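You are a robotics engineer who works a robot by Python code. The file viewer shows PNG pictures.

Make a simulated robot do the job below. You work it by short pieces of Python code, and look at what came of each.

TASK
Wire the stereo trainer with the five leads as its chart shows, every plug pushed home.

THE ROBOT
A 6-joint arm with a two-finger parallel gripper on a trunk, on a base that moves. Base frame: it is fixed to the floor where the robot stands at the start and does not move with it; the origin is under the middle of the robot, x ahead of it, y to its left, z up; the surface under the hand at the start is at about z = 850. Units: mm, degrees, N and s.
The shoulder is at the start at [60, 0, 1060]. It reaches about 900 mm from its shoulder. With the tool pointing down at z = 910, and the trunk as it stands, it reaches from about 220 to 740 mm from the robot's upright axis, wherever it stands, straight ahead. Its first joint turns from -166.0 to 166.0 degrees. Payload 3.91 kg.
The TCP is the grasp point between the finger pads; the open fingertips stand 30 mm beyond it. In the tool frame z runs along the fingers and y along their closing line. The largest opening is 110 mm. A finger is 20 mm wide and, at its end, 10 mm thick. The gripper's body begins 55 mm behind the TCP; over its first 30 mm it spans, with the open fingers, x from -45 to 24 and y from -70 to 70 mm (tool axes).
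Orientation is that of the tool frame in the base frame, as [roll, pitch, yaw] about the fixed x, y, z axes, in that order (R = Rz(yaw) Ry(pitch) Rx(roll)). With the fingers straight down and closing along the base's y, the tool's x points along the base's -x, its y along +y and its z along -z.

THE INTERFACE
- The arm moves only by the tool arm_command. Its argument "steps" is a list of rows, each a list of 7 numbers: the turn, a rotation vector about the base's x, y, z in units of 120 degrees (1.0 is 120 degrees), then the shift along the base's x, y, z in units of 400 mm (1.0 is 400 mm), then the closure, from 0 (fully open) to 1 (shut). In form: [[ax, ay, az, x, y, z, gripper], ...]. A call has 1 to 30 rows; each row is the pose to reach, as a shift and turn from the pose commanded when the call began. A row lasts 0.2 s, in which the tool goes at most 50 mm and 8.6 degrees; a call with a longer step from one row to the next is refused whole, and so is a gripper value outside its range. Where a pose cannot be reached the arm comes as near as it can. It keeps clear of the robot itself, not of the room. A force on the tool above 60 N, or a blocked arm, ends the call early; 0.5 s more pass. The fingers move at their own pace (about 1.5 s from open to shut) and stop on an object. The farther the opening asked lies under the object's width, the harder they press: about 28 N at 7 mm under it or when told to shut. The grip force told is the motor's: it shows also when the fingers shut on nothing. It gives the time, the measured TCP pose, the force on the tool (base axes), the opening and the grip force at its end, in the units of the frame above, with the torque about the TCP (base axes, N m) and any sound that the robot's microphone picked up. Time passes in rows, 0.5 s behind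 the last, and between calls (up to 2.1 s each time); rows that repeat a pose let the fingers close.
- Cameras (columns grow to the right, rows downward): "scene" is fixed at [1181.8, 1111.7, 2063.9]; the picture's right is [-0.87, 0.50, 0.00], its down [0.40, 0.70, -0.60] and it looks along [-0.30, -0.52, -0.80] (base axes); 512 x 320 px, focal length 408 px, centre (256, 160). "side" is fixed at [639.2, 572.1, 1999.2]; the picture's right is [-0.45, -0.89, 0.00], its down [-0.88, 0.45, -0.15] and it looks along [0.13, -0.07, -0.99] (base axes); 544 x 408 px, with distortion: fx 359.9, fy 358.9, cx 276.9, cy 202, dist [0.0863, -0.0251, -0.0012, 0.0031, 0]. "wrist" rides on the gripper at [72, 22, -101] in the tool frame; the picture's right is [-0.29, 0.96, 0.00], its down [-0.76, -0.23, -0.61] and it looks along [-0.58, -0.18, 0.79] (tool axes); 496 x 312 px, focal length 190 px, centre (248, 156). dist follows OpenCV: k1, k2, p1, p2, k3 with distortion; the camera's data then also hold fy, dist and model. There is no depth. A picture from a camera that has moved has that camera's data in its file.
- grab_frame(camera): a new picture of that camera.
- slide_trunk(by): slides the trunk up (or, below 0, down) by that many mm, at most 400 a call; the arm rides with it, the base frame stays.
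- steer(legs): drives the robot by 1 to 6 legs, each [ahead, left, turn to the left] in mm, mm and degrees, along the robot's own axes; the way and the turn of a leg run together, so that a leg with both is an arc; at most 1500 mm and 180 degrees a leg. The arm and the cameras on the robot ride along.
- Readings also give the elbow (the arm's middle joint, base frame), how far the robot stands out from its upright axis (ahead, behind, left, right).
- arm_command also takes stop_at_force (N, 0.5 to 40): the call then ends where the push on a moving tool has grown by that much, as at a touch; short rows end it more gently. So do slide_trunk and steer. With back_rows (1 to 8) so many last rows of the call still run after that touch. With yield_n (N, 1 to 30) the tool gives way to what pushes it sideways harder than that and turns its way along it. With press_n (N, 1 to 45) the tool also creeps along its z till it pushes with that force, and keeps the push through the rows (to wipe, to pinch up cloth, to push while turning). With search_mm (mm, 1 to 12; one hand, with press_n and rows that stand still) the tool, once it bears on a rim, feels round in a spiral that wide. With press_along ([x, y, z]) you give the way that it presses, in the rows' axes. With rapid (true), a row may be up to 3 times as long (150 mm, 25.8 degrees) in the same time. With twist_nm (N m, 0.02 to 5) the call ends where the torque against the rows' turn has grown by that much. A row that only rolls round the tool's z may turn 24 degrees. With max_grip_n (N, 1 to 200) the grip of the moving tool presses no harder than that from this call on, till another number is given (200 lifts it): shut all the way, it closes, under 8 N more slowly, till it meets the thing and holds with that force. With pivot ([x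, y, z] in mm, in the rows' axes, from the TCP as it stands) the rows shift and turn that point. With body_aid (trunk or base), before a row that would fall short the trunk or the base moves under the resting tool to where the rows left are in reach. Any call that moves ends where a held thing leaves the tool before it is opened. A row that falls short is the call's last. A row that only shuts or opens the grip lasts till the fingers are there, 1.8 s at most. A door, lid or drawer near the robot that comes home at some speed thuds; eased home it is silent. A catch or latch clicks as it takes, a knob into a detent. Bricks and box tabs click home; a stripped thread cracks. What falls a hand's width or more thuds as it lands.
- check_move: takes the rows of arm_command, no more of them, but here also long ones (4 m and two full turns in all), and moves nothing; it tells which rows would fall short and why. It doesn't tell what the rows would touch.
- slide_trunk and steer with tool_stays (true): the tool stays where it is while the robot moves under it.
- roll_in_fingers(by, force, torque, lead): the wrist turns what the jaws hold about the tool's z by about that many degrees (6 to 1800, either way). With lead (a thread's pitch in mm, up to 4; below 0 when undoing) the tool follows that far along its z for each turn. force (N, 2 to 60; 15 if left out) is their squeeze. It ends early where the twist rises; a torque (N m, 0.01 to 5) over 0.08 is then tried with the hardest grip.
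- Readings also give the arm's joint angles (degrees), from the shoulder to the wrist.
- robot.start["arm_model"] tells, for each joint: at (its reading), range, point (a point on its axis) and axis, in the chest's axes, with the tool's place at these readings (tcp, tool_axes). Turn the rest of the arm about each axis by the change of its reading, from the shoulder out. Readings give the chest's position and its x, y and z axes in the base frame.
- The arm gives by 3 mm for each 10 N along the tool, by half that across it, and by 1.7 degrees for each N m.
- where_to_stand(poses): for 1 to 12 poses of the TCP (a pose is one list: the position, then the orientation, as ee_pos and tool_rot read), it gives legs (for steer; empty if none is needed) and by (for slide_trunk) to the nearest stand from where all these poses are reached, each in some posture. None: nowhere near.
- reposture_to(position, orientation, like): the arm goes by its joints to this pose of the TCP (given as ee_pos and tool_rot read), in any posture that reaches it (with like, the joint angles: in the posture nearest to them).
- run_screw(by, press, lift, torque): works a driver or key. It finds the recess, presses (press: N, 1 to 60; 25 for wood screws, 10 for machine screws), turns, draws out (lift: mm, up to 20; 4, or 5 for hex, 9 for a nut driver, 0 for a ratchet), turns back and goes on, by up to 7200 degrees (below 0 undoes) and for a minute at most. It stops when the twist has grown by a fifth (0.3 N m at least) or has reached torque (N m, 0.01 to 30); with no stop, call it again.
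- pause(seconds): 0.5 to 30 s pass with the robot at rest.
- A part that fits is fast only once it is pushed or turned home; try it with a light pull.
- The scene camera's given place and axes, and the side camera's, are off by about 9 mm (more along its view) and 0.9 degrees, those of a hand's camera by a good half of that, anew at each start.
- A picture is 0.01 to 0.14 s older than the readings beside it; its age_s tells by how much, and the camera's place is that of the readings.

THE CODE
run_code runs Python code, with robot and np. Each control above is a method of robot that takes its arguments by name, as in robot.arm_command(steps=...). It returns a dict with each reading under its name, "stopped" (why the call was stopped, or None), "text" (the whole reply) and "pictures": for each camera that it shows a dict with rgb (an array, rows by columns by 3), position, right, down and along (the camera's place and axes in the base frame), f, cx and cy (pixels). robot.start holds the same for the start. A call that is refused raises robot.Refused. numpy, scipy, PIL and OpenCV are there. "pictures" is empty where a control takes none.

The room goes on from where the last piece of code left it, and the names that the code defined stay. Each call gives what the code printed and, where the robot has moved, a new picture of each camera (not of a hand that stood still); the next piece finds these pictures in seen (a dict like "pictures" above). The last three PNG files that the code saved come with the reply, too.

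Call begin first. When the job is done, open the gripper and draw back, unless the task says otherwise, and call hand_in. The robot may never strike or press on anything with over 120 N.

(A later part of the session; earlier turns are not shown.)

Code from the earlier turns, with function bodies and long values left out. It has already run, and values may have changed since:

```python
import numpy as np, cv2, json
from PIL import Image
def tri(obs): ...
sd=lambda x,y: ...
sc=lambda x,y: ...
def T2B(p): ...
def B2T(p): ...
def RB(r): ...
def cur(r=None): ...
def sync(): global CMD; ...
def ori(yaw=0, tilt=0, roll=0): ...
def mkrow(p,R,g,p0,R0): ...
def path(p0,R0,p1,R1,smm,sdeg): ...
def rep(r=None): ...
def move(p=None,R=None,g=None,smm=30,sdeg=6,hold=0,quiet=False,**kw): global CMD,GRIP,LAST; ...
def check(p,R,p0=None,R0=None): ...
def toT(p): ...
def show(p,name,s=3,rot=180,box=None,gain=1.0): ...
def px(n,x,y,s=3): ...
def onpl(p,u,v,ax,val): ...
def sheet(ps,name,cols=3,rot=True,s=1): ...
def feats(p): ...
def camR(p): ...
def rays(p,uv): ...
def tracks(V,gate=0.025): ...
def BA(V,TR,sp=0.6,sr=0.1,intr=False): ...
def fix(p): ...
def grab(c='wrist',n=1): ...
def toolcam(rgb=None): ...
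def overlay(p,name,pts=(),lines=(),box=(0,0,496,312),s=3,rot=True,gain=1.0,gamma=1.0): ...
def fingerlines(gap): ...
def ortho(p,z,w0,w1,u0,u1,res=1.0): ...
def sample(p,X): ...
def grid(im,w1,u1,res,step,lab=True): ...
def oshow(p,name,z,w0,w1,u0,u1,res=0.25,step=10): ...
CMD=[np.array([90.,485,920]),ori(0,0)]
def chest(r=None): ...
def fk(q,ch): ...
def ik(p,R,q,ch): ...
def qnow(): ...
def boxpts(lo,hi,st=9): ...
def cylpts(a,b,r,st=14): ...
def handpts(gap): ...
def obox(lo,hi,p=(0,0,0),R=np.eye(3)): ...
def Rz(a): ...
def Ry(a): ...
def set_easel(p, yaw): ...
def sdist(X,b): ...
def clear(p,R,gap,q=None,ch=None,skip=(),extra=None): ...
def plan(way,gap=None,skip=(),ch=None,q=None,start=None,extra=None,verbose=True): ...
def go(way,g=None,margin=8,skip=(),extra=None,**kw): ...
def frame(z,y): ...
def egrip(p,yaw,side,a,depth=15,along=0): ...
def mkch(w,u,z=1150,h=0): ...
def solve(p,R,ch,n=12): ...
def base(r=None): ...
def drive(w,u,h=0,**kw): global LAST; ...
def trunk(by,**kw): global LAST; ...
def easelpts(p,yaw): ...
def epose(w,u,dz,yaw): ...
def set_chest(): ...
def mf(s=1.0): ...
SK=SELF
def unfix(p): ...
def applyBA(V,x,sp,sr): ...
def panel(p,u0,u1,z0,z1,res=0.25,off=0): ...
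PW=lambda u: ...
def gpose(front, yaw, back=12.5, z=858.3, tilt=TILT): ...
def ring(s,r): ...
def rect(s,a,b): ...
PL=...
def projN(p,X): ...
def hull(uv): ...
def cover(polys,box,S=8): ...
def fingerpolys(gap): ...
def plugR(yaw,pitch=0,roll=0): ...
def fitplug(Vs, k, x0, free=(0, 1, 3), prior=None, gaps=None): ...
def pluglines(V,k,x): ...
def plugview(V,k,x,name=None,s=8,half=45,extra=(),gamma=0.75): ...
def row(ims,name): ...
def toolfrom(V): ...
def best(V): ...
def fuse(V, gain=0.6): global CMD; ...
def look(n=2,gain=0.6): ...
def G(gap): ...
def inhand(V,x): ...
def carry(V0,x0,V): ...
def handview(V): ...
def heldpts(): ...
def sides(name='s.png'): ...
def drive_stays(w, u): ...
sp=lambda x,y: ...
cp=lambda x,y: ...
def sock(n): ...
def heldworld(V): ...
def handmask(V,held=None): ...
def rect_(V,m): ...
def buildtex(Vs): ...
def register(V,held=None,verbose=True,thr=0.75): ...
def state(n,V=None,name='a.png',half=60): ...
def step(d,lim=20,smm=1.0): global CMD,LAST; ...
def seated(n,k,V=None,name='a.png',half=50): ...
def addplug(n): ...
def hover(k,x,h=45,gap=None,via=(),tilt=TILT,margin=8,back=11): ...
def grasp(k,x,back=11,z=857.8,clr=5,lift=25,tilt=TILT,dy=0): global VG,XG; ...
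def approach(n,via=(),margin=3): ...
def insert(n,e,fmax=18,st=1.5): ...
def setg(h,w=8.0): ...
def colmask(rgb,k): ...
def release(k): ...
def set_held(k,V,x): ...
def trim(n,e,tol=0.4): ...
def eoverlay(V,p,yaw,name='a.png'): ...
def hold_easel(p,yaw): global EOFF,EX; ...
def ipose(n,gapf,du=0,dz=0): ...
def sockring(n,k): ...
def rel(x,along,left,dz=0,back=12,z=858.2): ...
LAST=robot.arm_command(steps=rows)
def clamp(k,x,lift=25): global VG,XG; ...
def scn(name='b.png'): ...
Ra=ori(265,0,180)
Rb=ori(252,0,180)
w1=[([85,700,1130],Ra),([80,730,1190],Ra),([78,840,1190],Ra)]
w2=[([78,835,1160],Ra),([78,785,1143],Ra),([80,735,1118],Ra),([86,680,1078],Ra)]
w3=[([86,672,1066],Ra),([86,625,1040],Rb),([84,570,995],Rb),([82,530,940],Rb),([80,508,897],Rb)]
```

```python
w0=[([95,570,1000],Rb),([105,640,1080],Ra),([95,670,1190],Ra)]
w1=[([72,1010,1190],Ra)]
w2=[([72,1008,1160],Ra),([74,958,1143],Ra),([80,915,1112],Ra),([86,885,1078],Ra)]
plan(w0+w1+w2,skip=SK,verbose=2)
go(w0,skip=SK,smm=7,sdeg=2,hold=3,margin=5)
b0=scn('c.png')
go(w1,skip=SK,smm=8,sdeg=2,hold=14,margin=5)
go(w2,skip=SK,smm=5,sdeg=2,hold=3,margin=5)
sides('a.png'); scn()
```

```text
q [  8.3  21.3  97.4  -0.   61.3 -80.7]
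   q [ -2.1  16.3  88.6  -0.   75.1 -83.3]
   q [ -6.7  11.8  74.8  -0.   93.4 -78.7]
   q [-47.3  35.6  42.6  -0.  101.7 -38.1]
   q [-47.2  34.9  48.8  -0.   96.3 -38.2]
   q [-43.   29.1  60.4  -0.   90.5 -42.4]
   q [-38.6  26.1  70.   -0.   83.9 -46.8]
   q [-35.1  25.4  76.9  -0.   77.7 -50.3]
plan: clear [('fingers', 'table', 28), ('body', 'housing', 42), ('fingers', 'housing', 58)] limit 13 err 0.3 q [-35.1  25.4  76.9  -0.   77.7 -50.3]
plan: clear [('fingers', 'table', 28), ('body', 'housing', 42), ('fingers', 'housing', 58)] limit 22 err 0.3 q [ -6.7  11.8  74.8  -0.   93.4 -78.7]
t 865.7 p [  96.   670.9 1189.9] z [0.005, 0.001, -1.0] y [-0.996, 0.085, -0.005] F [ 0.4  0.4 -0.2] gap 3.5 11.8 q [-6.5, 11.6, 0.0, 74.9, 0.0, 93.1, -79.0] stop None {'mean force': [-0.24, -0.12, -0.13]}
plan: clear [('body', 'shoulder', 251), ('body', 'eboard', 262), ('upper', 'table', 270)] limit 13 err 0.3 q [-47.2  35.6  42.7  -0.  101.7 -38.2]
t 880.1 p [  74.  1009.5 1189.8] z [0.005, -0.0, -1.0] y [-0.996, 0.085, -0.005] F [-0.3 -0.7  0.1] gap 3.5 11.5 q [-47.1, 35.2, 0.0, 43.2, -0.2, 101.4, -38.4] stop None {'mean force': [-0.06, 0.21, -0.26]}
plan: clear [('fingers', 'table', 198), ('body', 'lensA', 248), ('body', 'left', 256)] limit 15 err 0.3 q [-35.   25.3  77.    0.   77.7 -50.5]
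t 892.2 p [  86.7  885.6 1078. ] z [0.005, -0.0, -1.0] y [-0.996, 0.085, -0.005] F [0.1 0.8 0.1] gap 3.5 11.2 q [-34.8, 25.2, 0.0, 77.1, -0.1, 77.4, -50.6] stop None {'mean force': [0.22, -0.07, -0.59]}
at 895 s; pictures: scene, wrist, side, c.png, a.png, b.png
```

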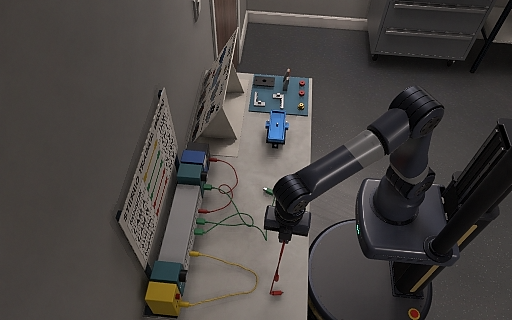

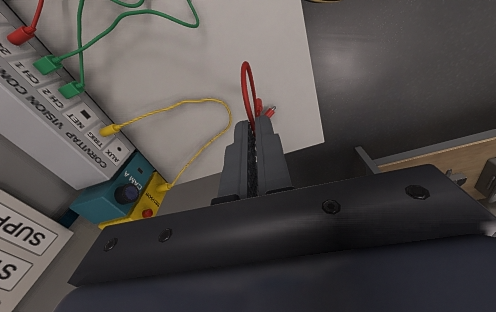

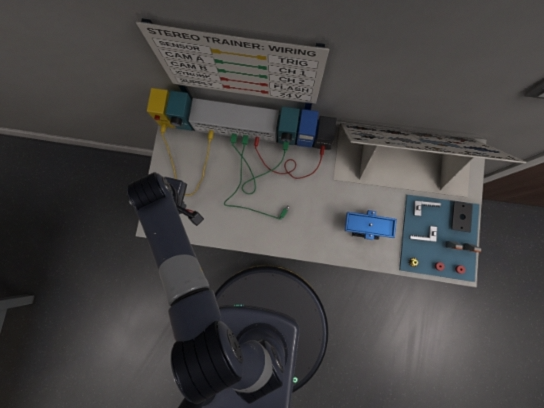

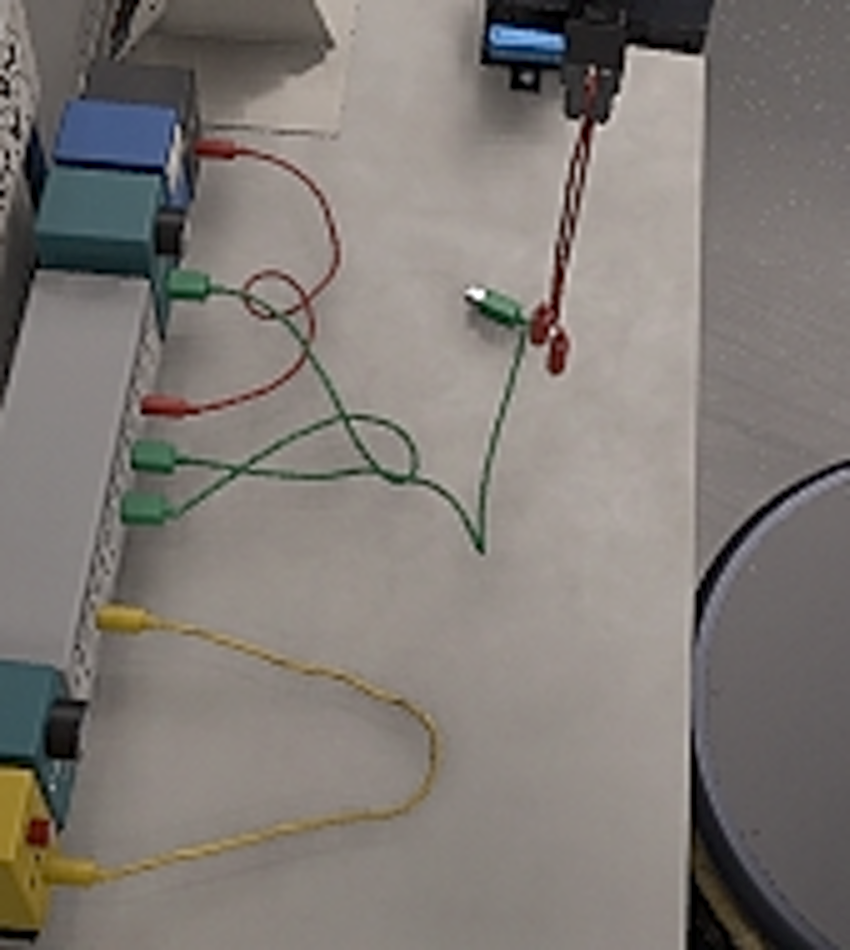

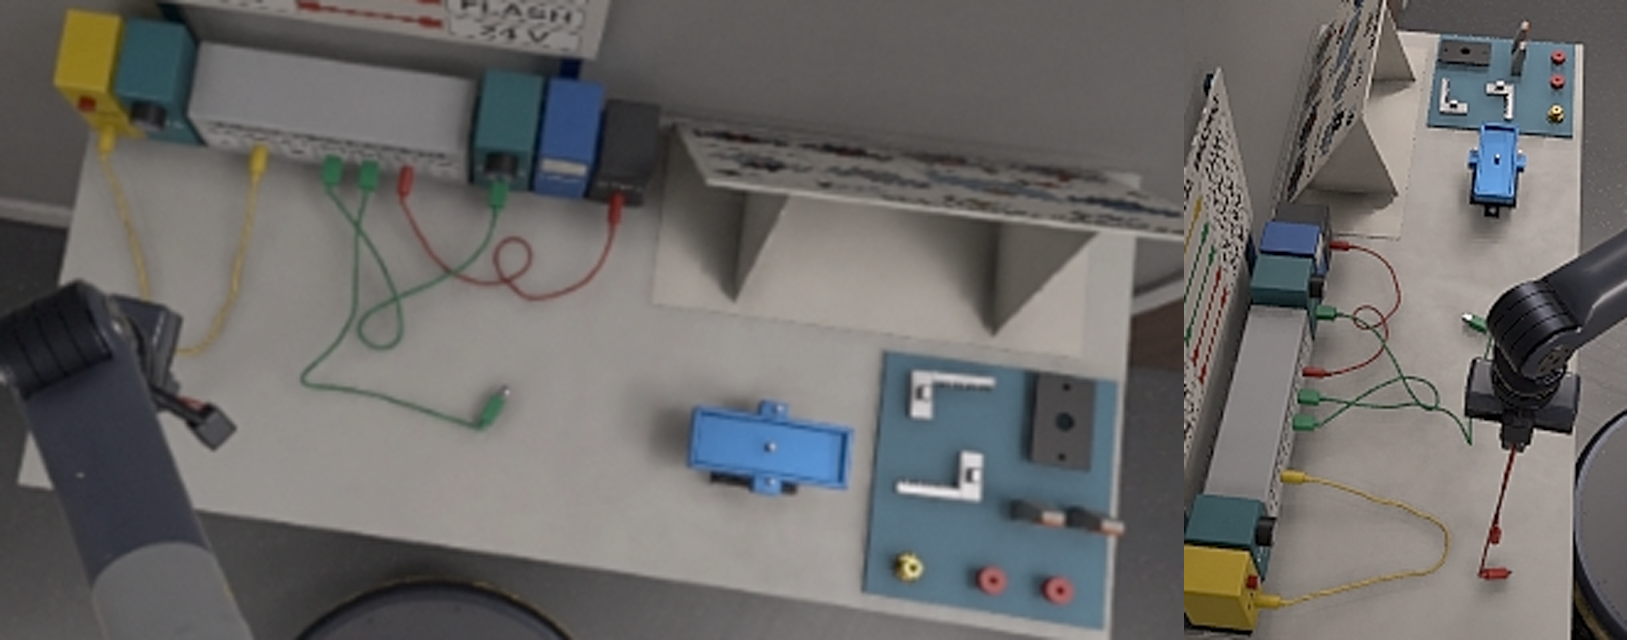

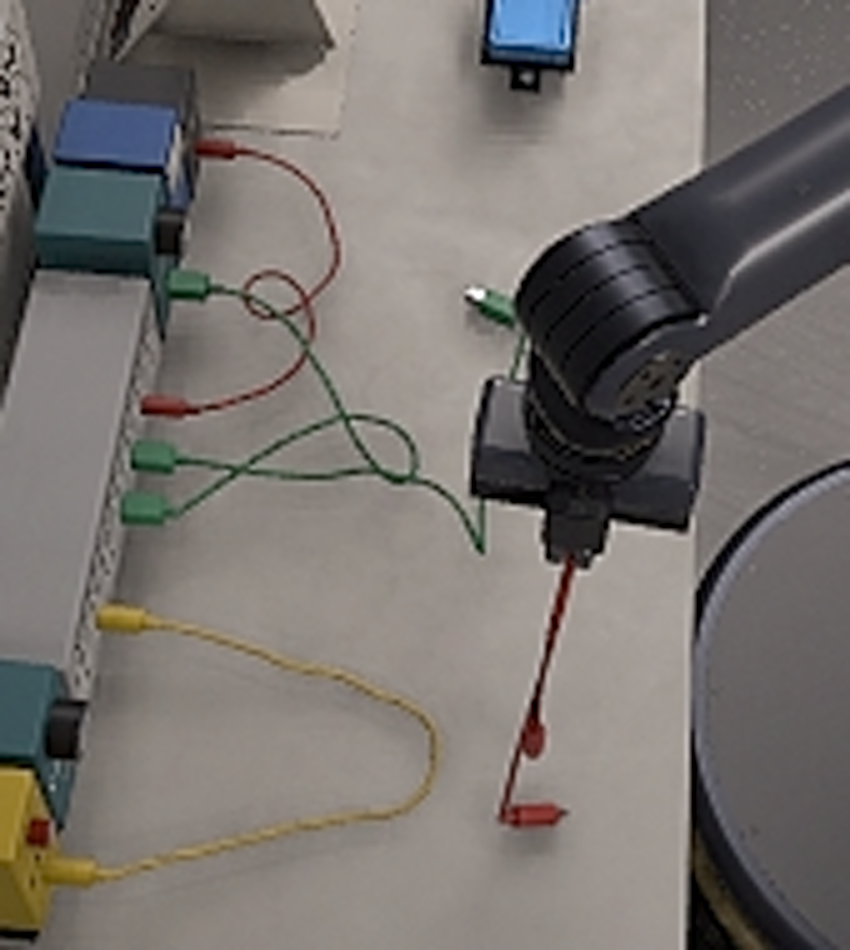

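```python
Rc_=ori(283,0,180)
w3=[([62,880,1080],Rc_),([62,868,1066],Rc_),([62,825,1040],Rc_)]
go(w3,skip=SK,smm=4,sdeg=2,hold=3,margin=5)
sides('a.png'); scn()
```

```text
plan: clear [('fingers', 'table', 160), ('body', 'shoulder', 211), ('fingers', 'chest', 239)] limit 38 err 0.2 q [-29.9  20.   91.2   0.   68.8 -73.5]
t 905.5 p [  63.1  824.3 1040.1] z [0.004, -0.001, -1.0] y [-0.975, -0.223, -0.003] F [-0.5  0.3 -0.9] gap 3.5 11.3 q [-29.7, 19.8, 0.0, 91.3, 0.0, 68.6, -73.6] stop None {'mean force': [0.2, -0.24, -0.22]}
at 907 s; pictures: scene, wrist, side, a.png, b.png
```

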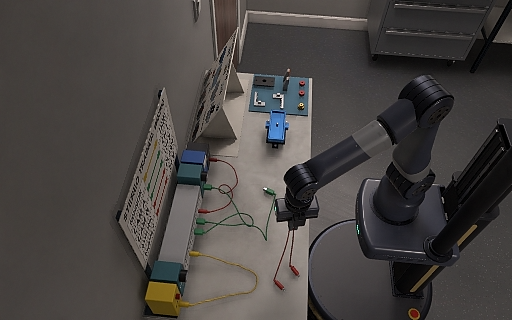

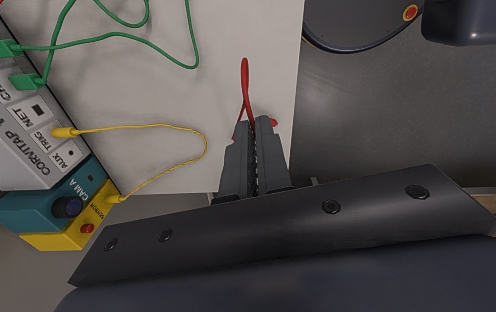

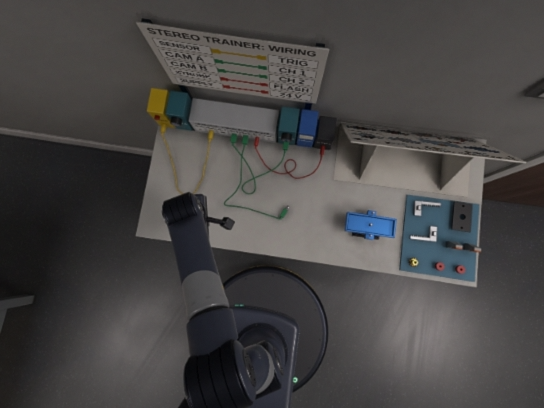

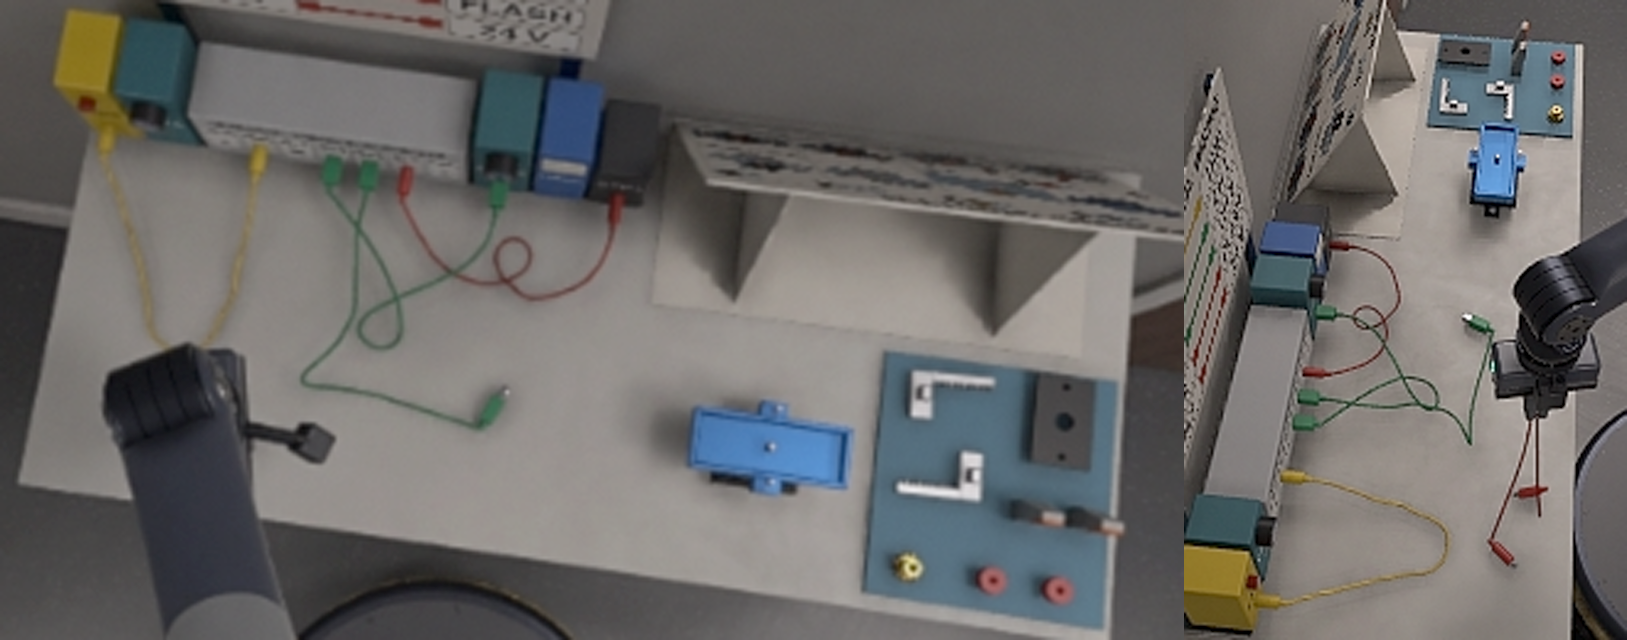

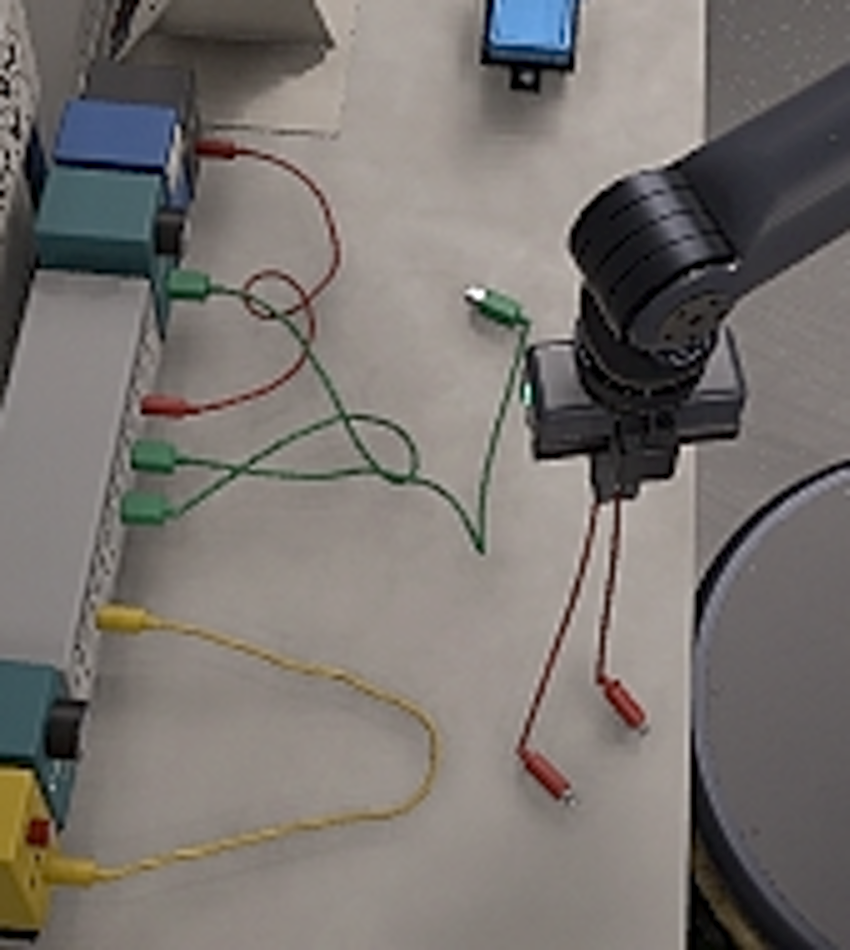

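```python
w3=[([64,790,1005],Rc_),([66,750,945],Rc_),([66,728,897],Rc_)]
go(w3,skip=SK,smm=4,sdeg=2,hold=3,margin=5)
sides('a.png'); scn()
```

```text
plan: clear [('fingers', 'table', 17), ('body', 'table', 102), ('cam', 'table', 132)] limit 45 err 0.3 q [-16.2  30.8 106.8   0.   42.4 -87.2]
t 918.9 p [ 67.1 727.2 898.3] z [0.002, -0.001, -1.0] y [-0.975, -0.223, -0.002] F [-0.4  0.4 -0.5] gap 3.5 11.1 q [-15.9, 30.6, 0.0, 106.8, 0.0, 42.4, -87.4] stop None {'mean force': [-0.32, 0.18, -0.02]}
at 919 s; pictures: scene, wrist, side, a.png, b.png
```

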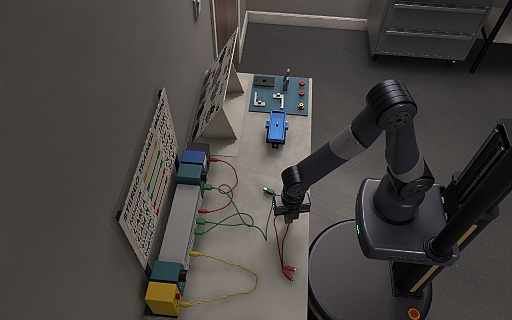

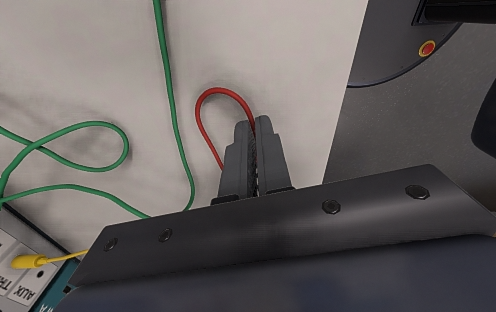

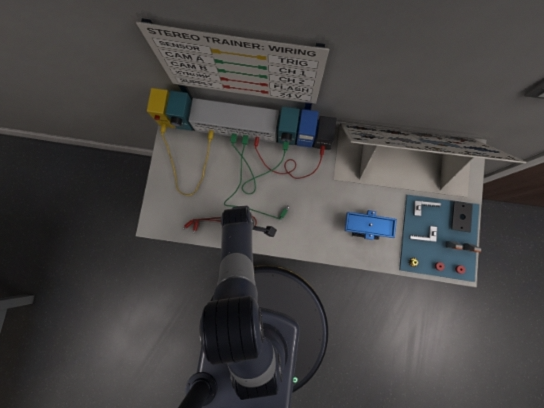

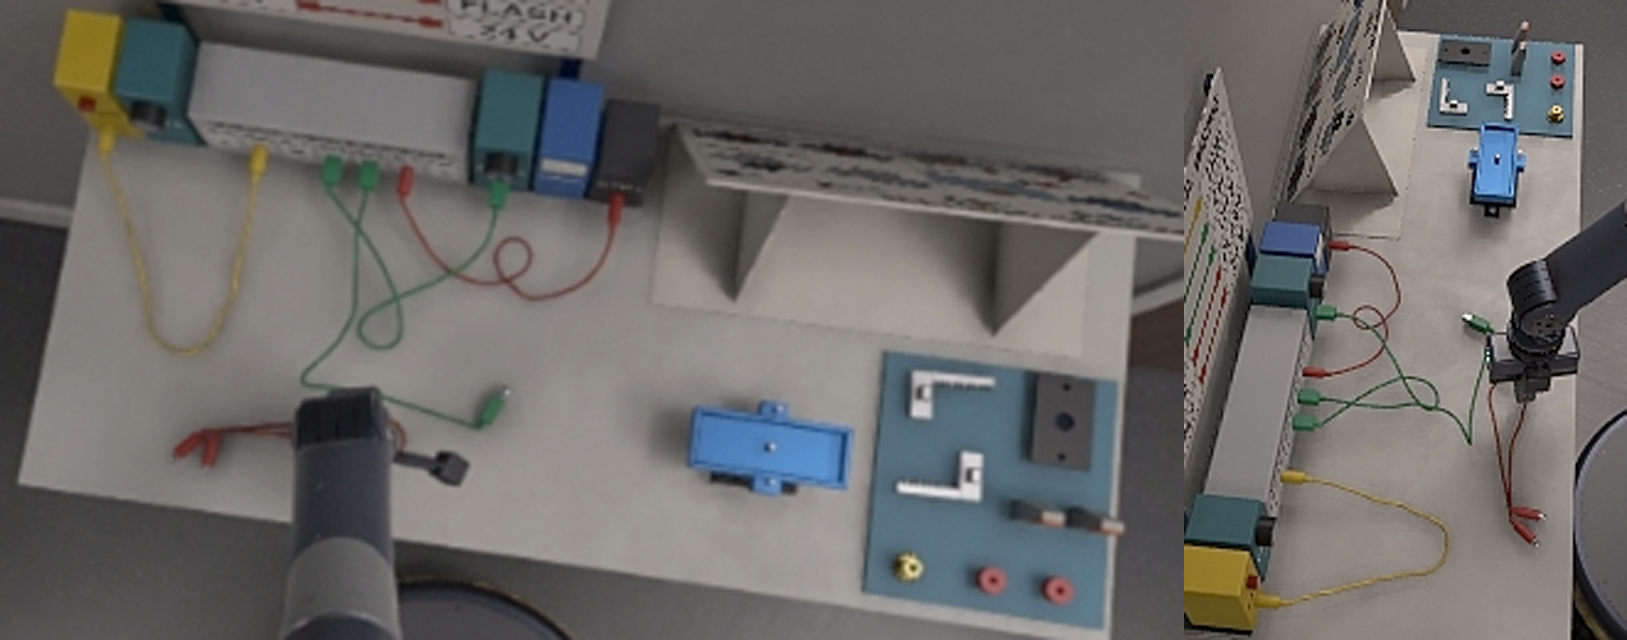

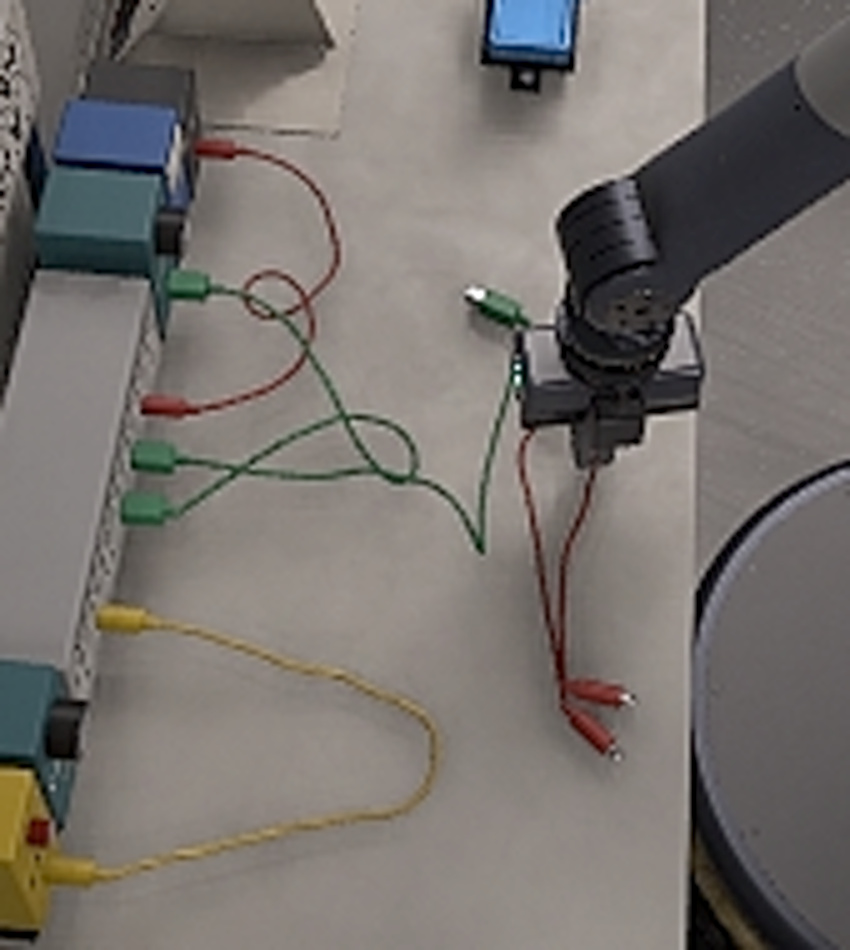

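```python
move(CMD[0]+[0,0,-11],smm=3,hold=1,quiet=True)
move(g=G(16),hold=4,max_grip_n=200)
move(CMD[0]+[0,0,70],smm=8,hold=1)
a,b=sides('b.png'); oshow(a,'c.png',854,0,260,540,1000,0.4)
```

```text
t 921.5 p [ 68.2 727.  885.9] z [0.002, -0.001, -1.0] y [-0.975, -0.223, -0.002] F [-0.2 -0.6 -0.3] gap 15.7 0.1 q [-16.0, 32.3, 0.0, 107.1, 0.0, 40.5, -87.3] stop None {'mean force': [-0.06, 0.07, -0.15]}
t 924.5 p [ 68.3 729.2 955.5] z [0.002, -0.001, -1.0] y [-0.975, -0.223, -0.002] F [-0.2  0.2  0.1] gap 15.7 0.0 q [-16.0, 23.2, 0.0, 104.0, 0.0, 52.7, -87.3] stop None {}
at 925 s; pictures: scene, wrist, side, b.png, c.png
```

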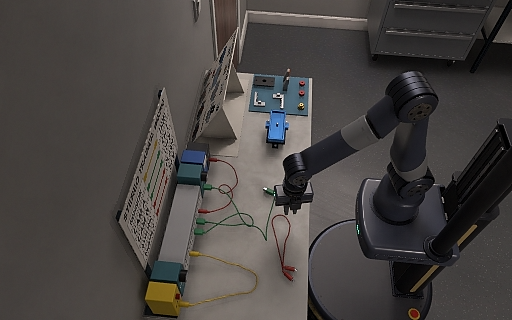

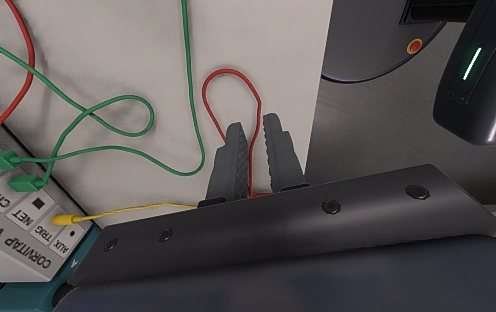

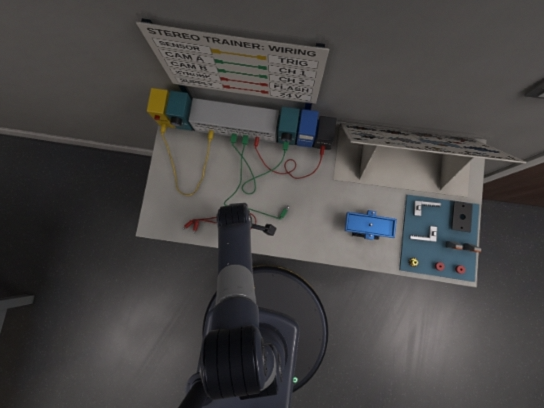

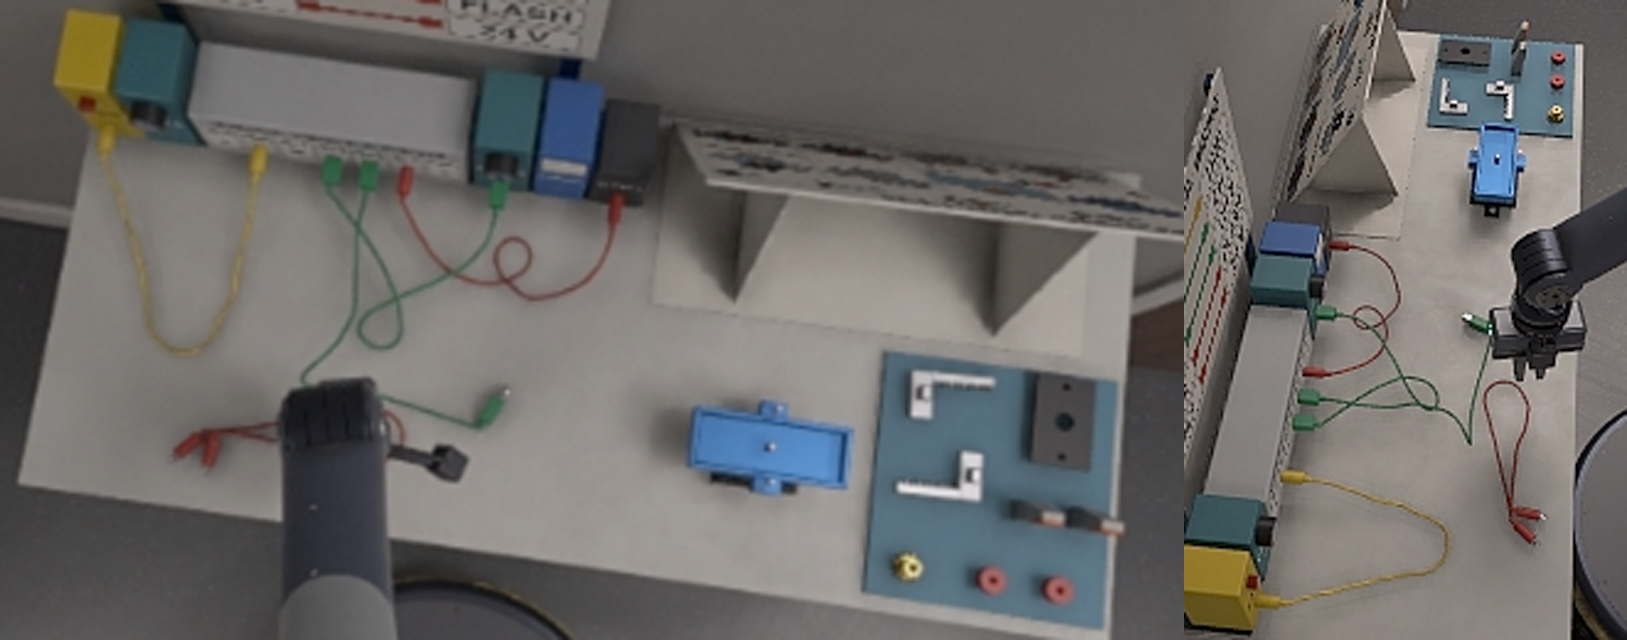

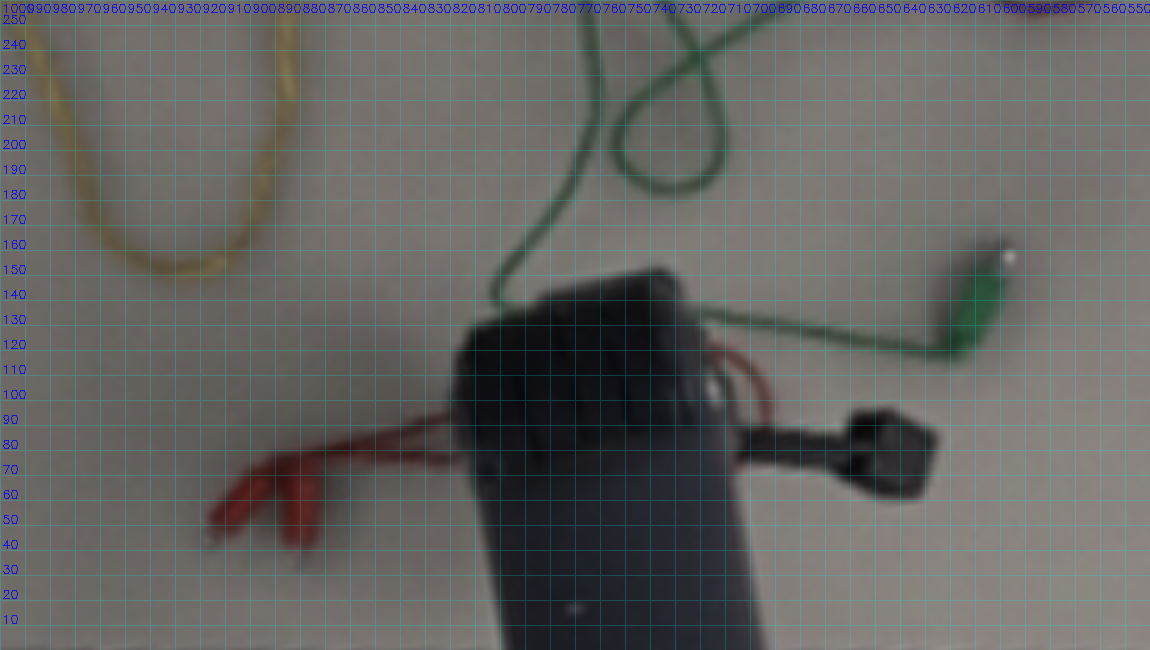

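```python
x=hover('g',[150,604,850+PL['g']['h'],333],via=[([75,680,980],ori(310,25,180))]); print(PL['g']['h'],PL['g']['w'])
```

```text
plan: clear [('fingers', 'table', 47), ('body', 'table', 89), ('wrist', 'table', 125)] limit 32 err 0.1 q [ -9.7  26.6 120.4 -92.5  22.4 -57.9]
t 928.2 p [123.7 616.9 925.8] z [0.572, -0.287, -0.768] y [-0.45, -0.893, -0.001] F [-0.5  0.4 -0.6] gap 33.4 0.1 q [-9.5, 26.6, 0.0, 120.4, -92.8, 21.9, -57.9] stop None {'mean force': [0.07, -0.3, 0.01]}
  off [ 0.9 -0.9 -0.6] [0.23, 0.09, 0.31]
  plug [150.1 609.9 856.  336.5   0.    0. ] 17.4
6 16
at 928 s; pictures: scene, wrist, side, a.png
```

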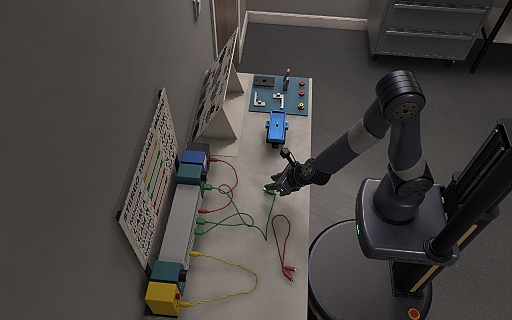

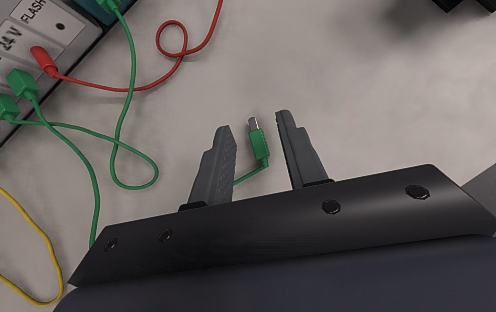

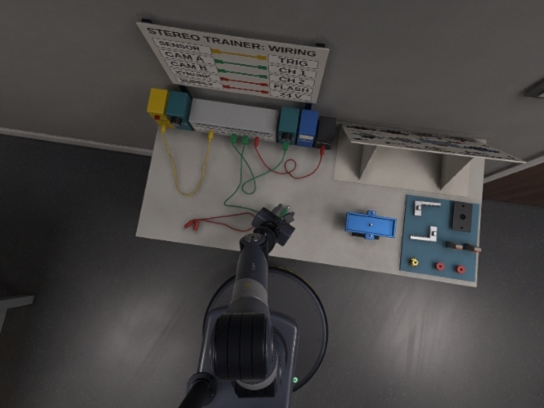

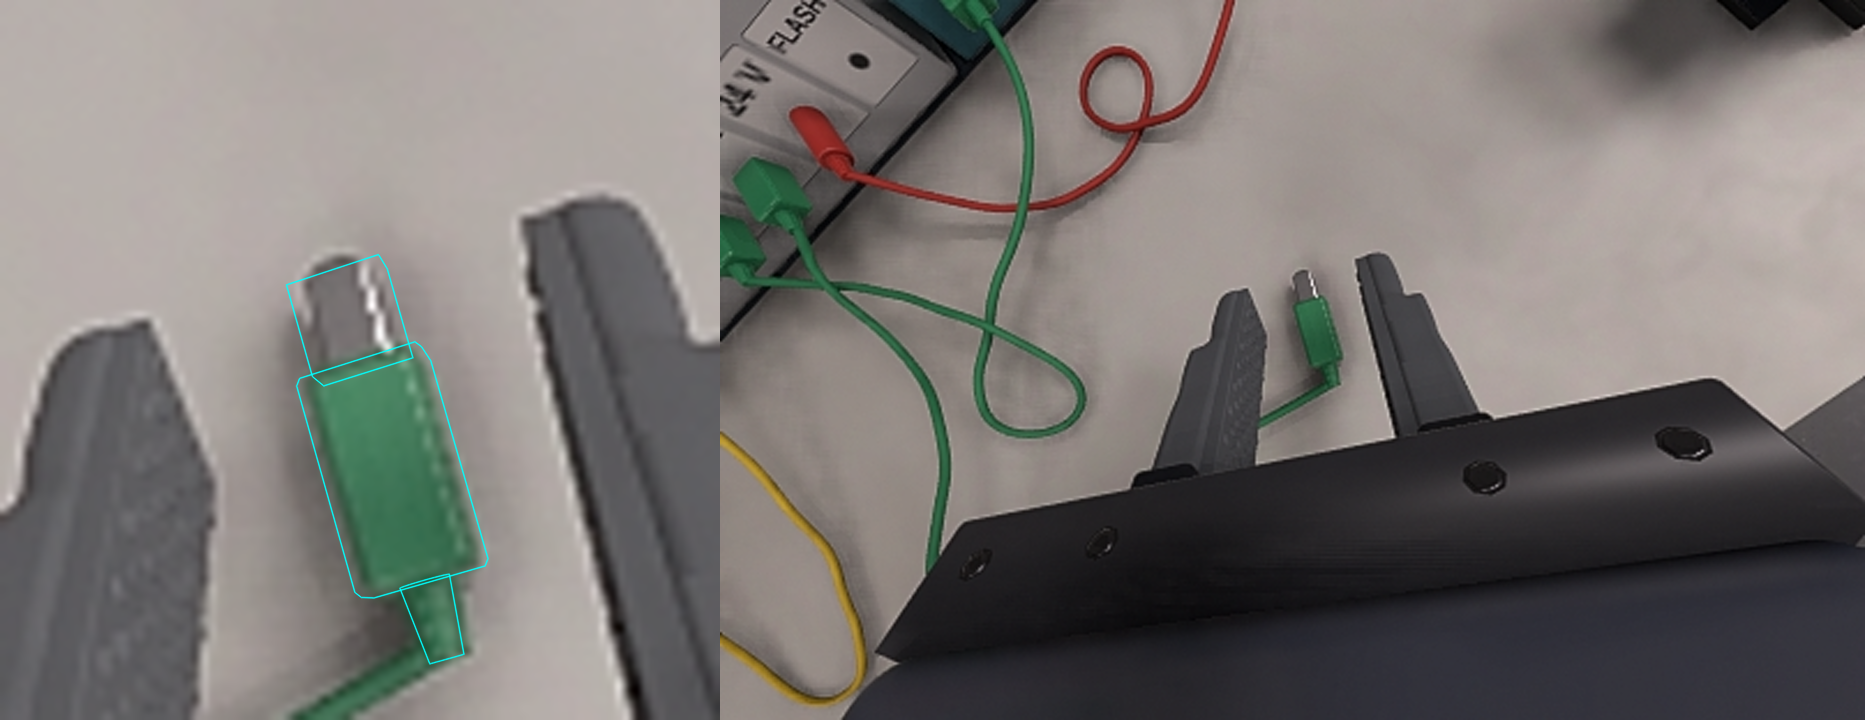

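```python
print(PL['g']['body'].min(0),PL['g']['body'].max(0),PL['g']['pin'].min(0),PL['g']['pin'].max(0))
V=look(); x,c=fitplug([V],'g',[150,610,858,336.5,0,90]); print(x,c); im0=plugview(V,'g',x)
d=Rz(x[3])@[1,0,0]; n=Rz(x[3])@[0,1,0]; c0=x[:3]-13*d
Rv=ori(x[3],0,180)
p=c0+8*n-20*n; p[2]=859+30
go([(p+[0,0,45],Rv),(p+[0,0,14],Rv)],g=G(40),skip=SK,smm=8,sdeg=3,hold=2)
V=look(); x,c=fitplug([V],'g',x); print(x,c,LAST['finger_gap']); row([im0,plugview(V,'g',x)],'a.png')
```

```text
[-28.  -8.  -6.] [0. 8. 6.] [ 0. -6. -4.] [12.  6.  4.]
  off [ 0.4 -0.4 -0.2] [0.09, 0.04, 0.13]
[149.5 609.7 858.  335.6   0.   90. ] 11.038416862487793
plan: clear [('fingers', 'table', 23), ('body', 'housing', 93), ('body', 'table', 96)] limit 13 err 0.3 q [   3.1   35.8   96.2   -0.    48.  -159.1]
t 932.8 p [133.2 605.5 901.7] z [0.0, -0.004, -1.0] y [-0.413, -0.911, 0.003] F [-0.3 -1.1  0. ] gap 40.3 0.0 q [2.8, 35.8, 0.0, 96.2, -0.1, 47.8, -158.7] stop None {'mean force': [-0.41, -0.28, -0.13]}
  off [ 0.9  1.  -0.3] [-0.15, -0.04, -0.04]
[143.9 612.6 858.  336.7   0.   90. ] 64.9005355834961 40.3
at 933 s; pictures: scene, wrist, side, a.png
```

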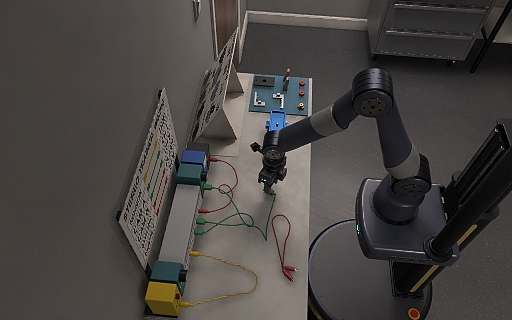

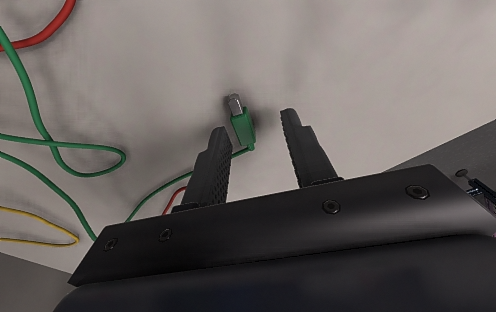

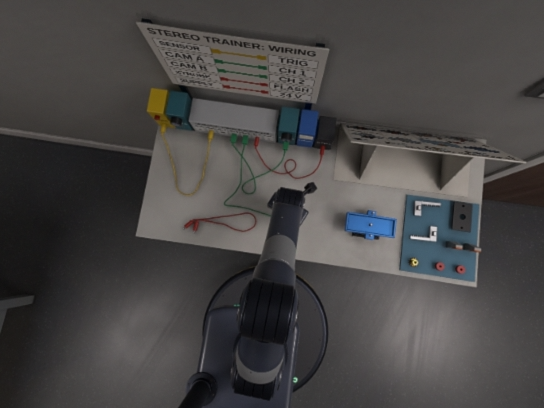

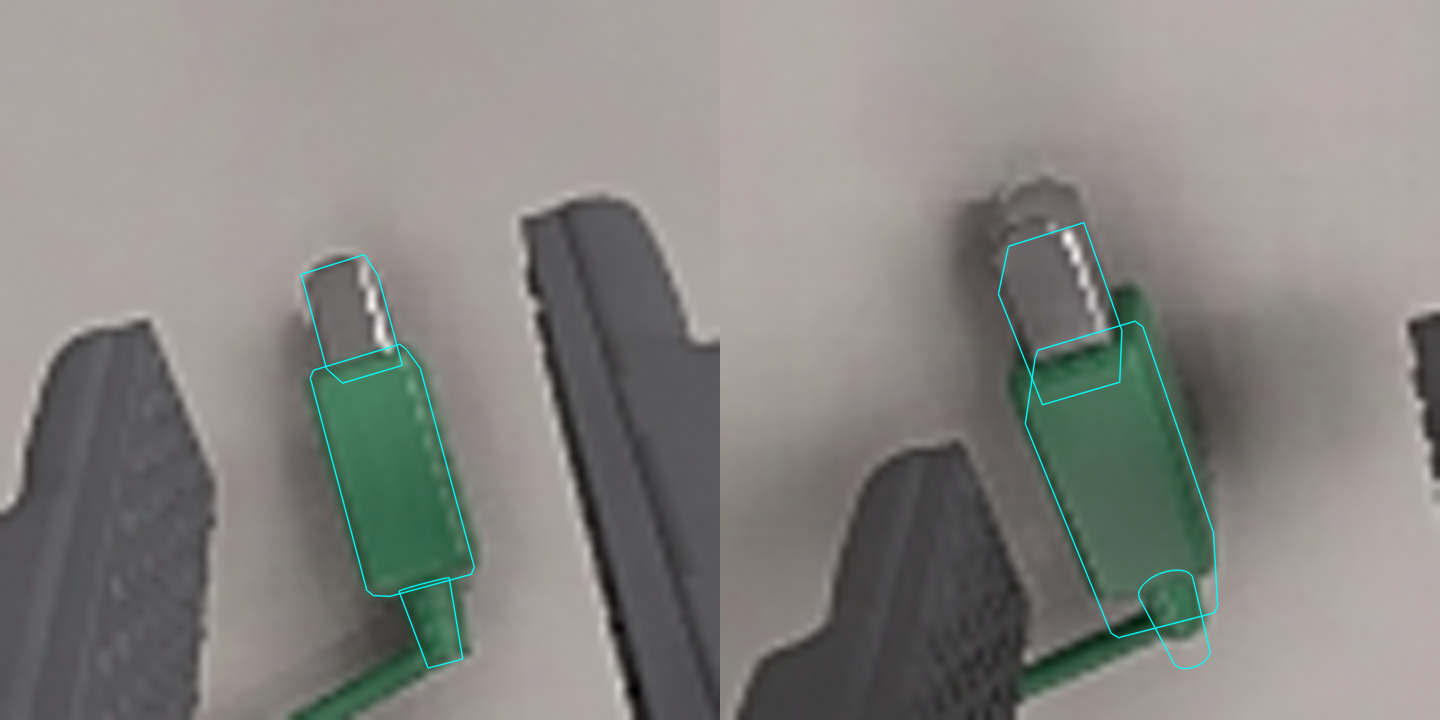

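```python
x=np.array([149.5,609.7,858,335.6,0,90.]); V=look(3,gain=0)
im0=plugview(V,'g',x,half=30,s=12)
r=move(p,smm=2,hold=2,stop_at_force=4,quiet=True)
if not r['stopped']:
    V=look(gain=0.6); print(V['pose'][0]-p); im1=plugview(V,'g',x)
    move(p-2.5*n,smm=1.2,quiet=True); move(p-16*n+[0,0,10],smm=1.5,quiet=True); move(p-21*n+[0,0,12],smm=1.5,hold=1,quiet=True); move(p-16*n+[0,0,40],smm=6,hold=2)
    V=look(); row([im0,im1,plugview(V,'g',x)],'a.png')
```

```text
off [ 0.4  0.4 -0.1] [-0.06, -0.02, -0.02]
  off [-0.5  0.   0.1] [-0.07, -0.01, -0.04]
[-0.5  0.   0.1]
t 941.5 p [126.7 589.  930.3] z [0.002, -0.005, -1.0] y [-0.413, -0.911, 0.003] F [ 0.1 -0.2  0.1] gap 40.3 0.1 q [5.2, 31.8, 0.0, 96.4, -0.1, 51.6, -161.1] stop None {'mean force': [-0.05, -0.01, 0.3]}
  off [-0.1 -1.5  1.5] [-0.05, -0.08, 0.03]
at 942 s; pictures: scene, wrist, side
```

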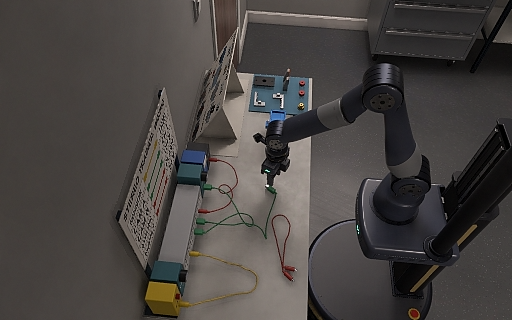

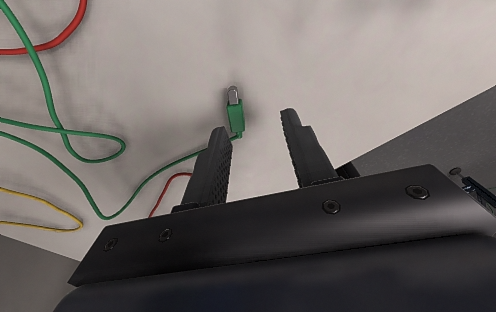

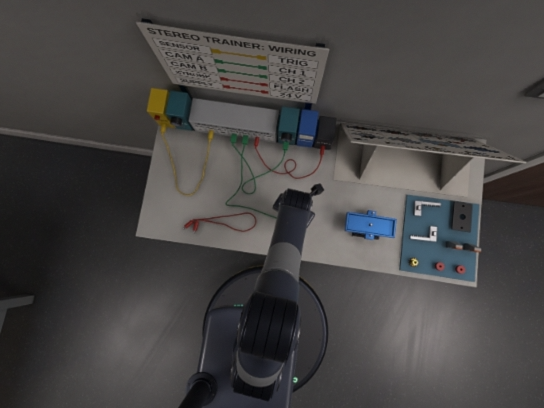

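```python
V=look(3,gain=0)
Image.fromarray(cv2.resize(V['rgb'][70:160,190:290],None,fx=9,fy=9,interpolation=cv2.INTER_CUBIC)).save('b.png')
oshow(V,'c.png',858,90,180,560,660,0.125)
```

```text
  off [-0.1 -0.6  0.6] [-0.02, -0.03, 0.01]
at 942 s; pictures: b.png, c.png
```

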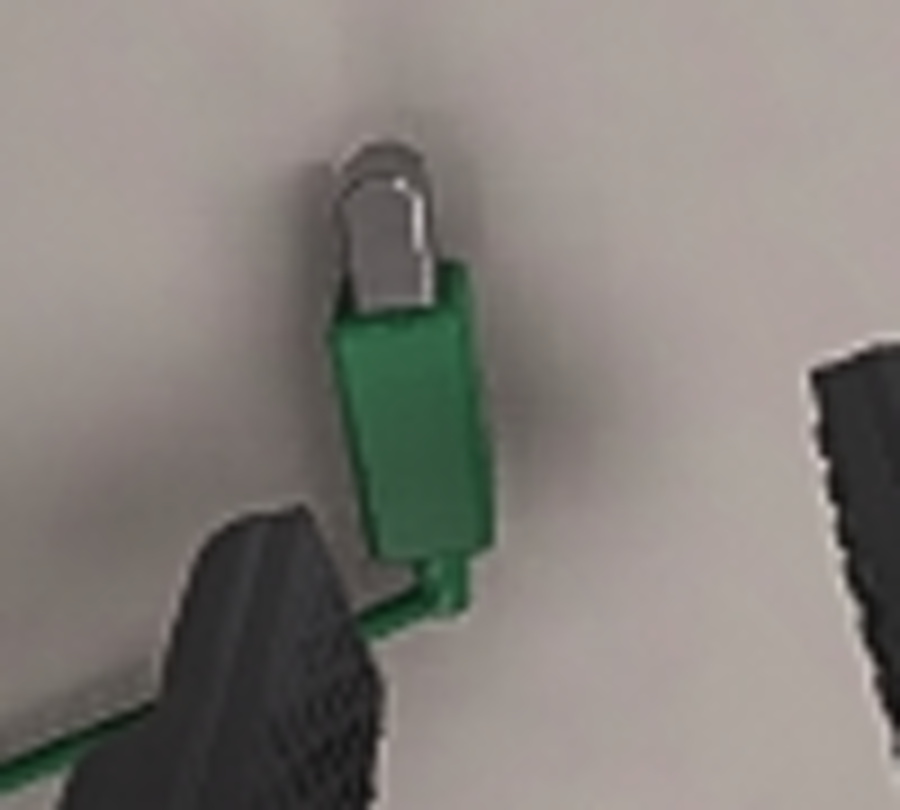

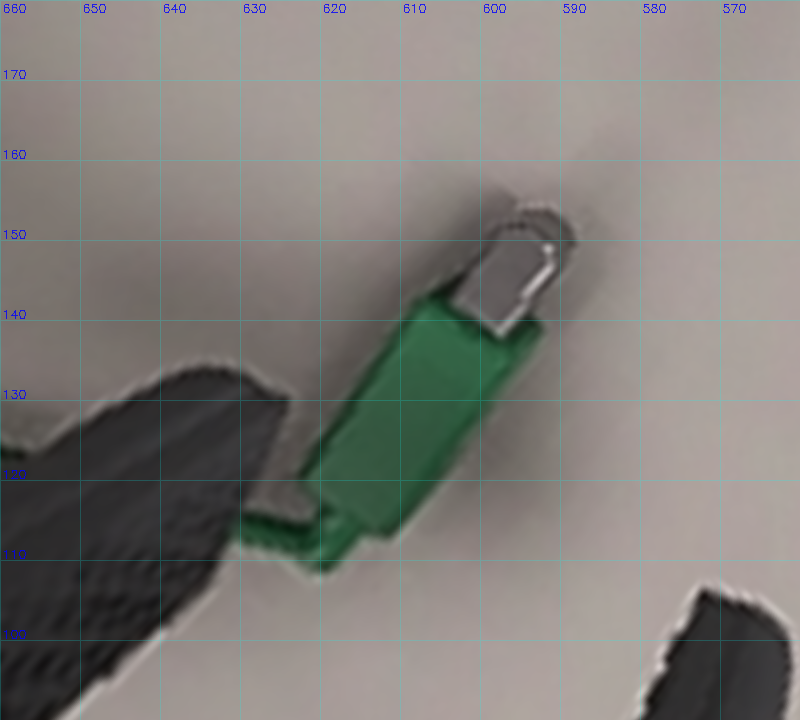

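View /tmp/a.png

```text
The path /tmp/a.png does not exist. Please provide a valid path.
```

```python
oshow(V,'c.png',866,100,160,580,640,0.075,step=5)
for xx in ([141.5,600.5,858,328,0,90],):
    plugview(V,'g',np.array(xx),'b.png',half=35,s=12)
```

```text
at 942 s; pictures: c.png, b.png
```

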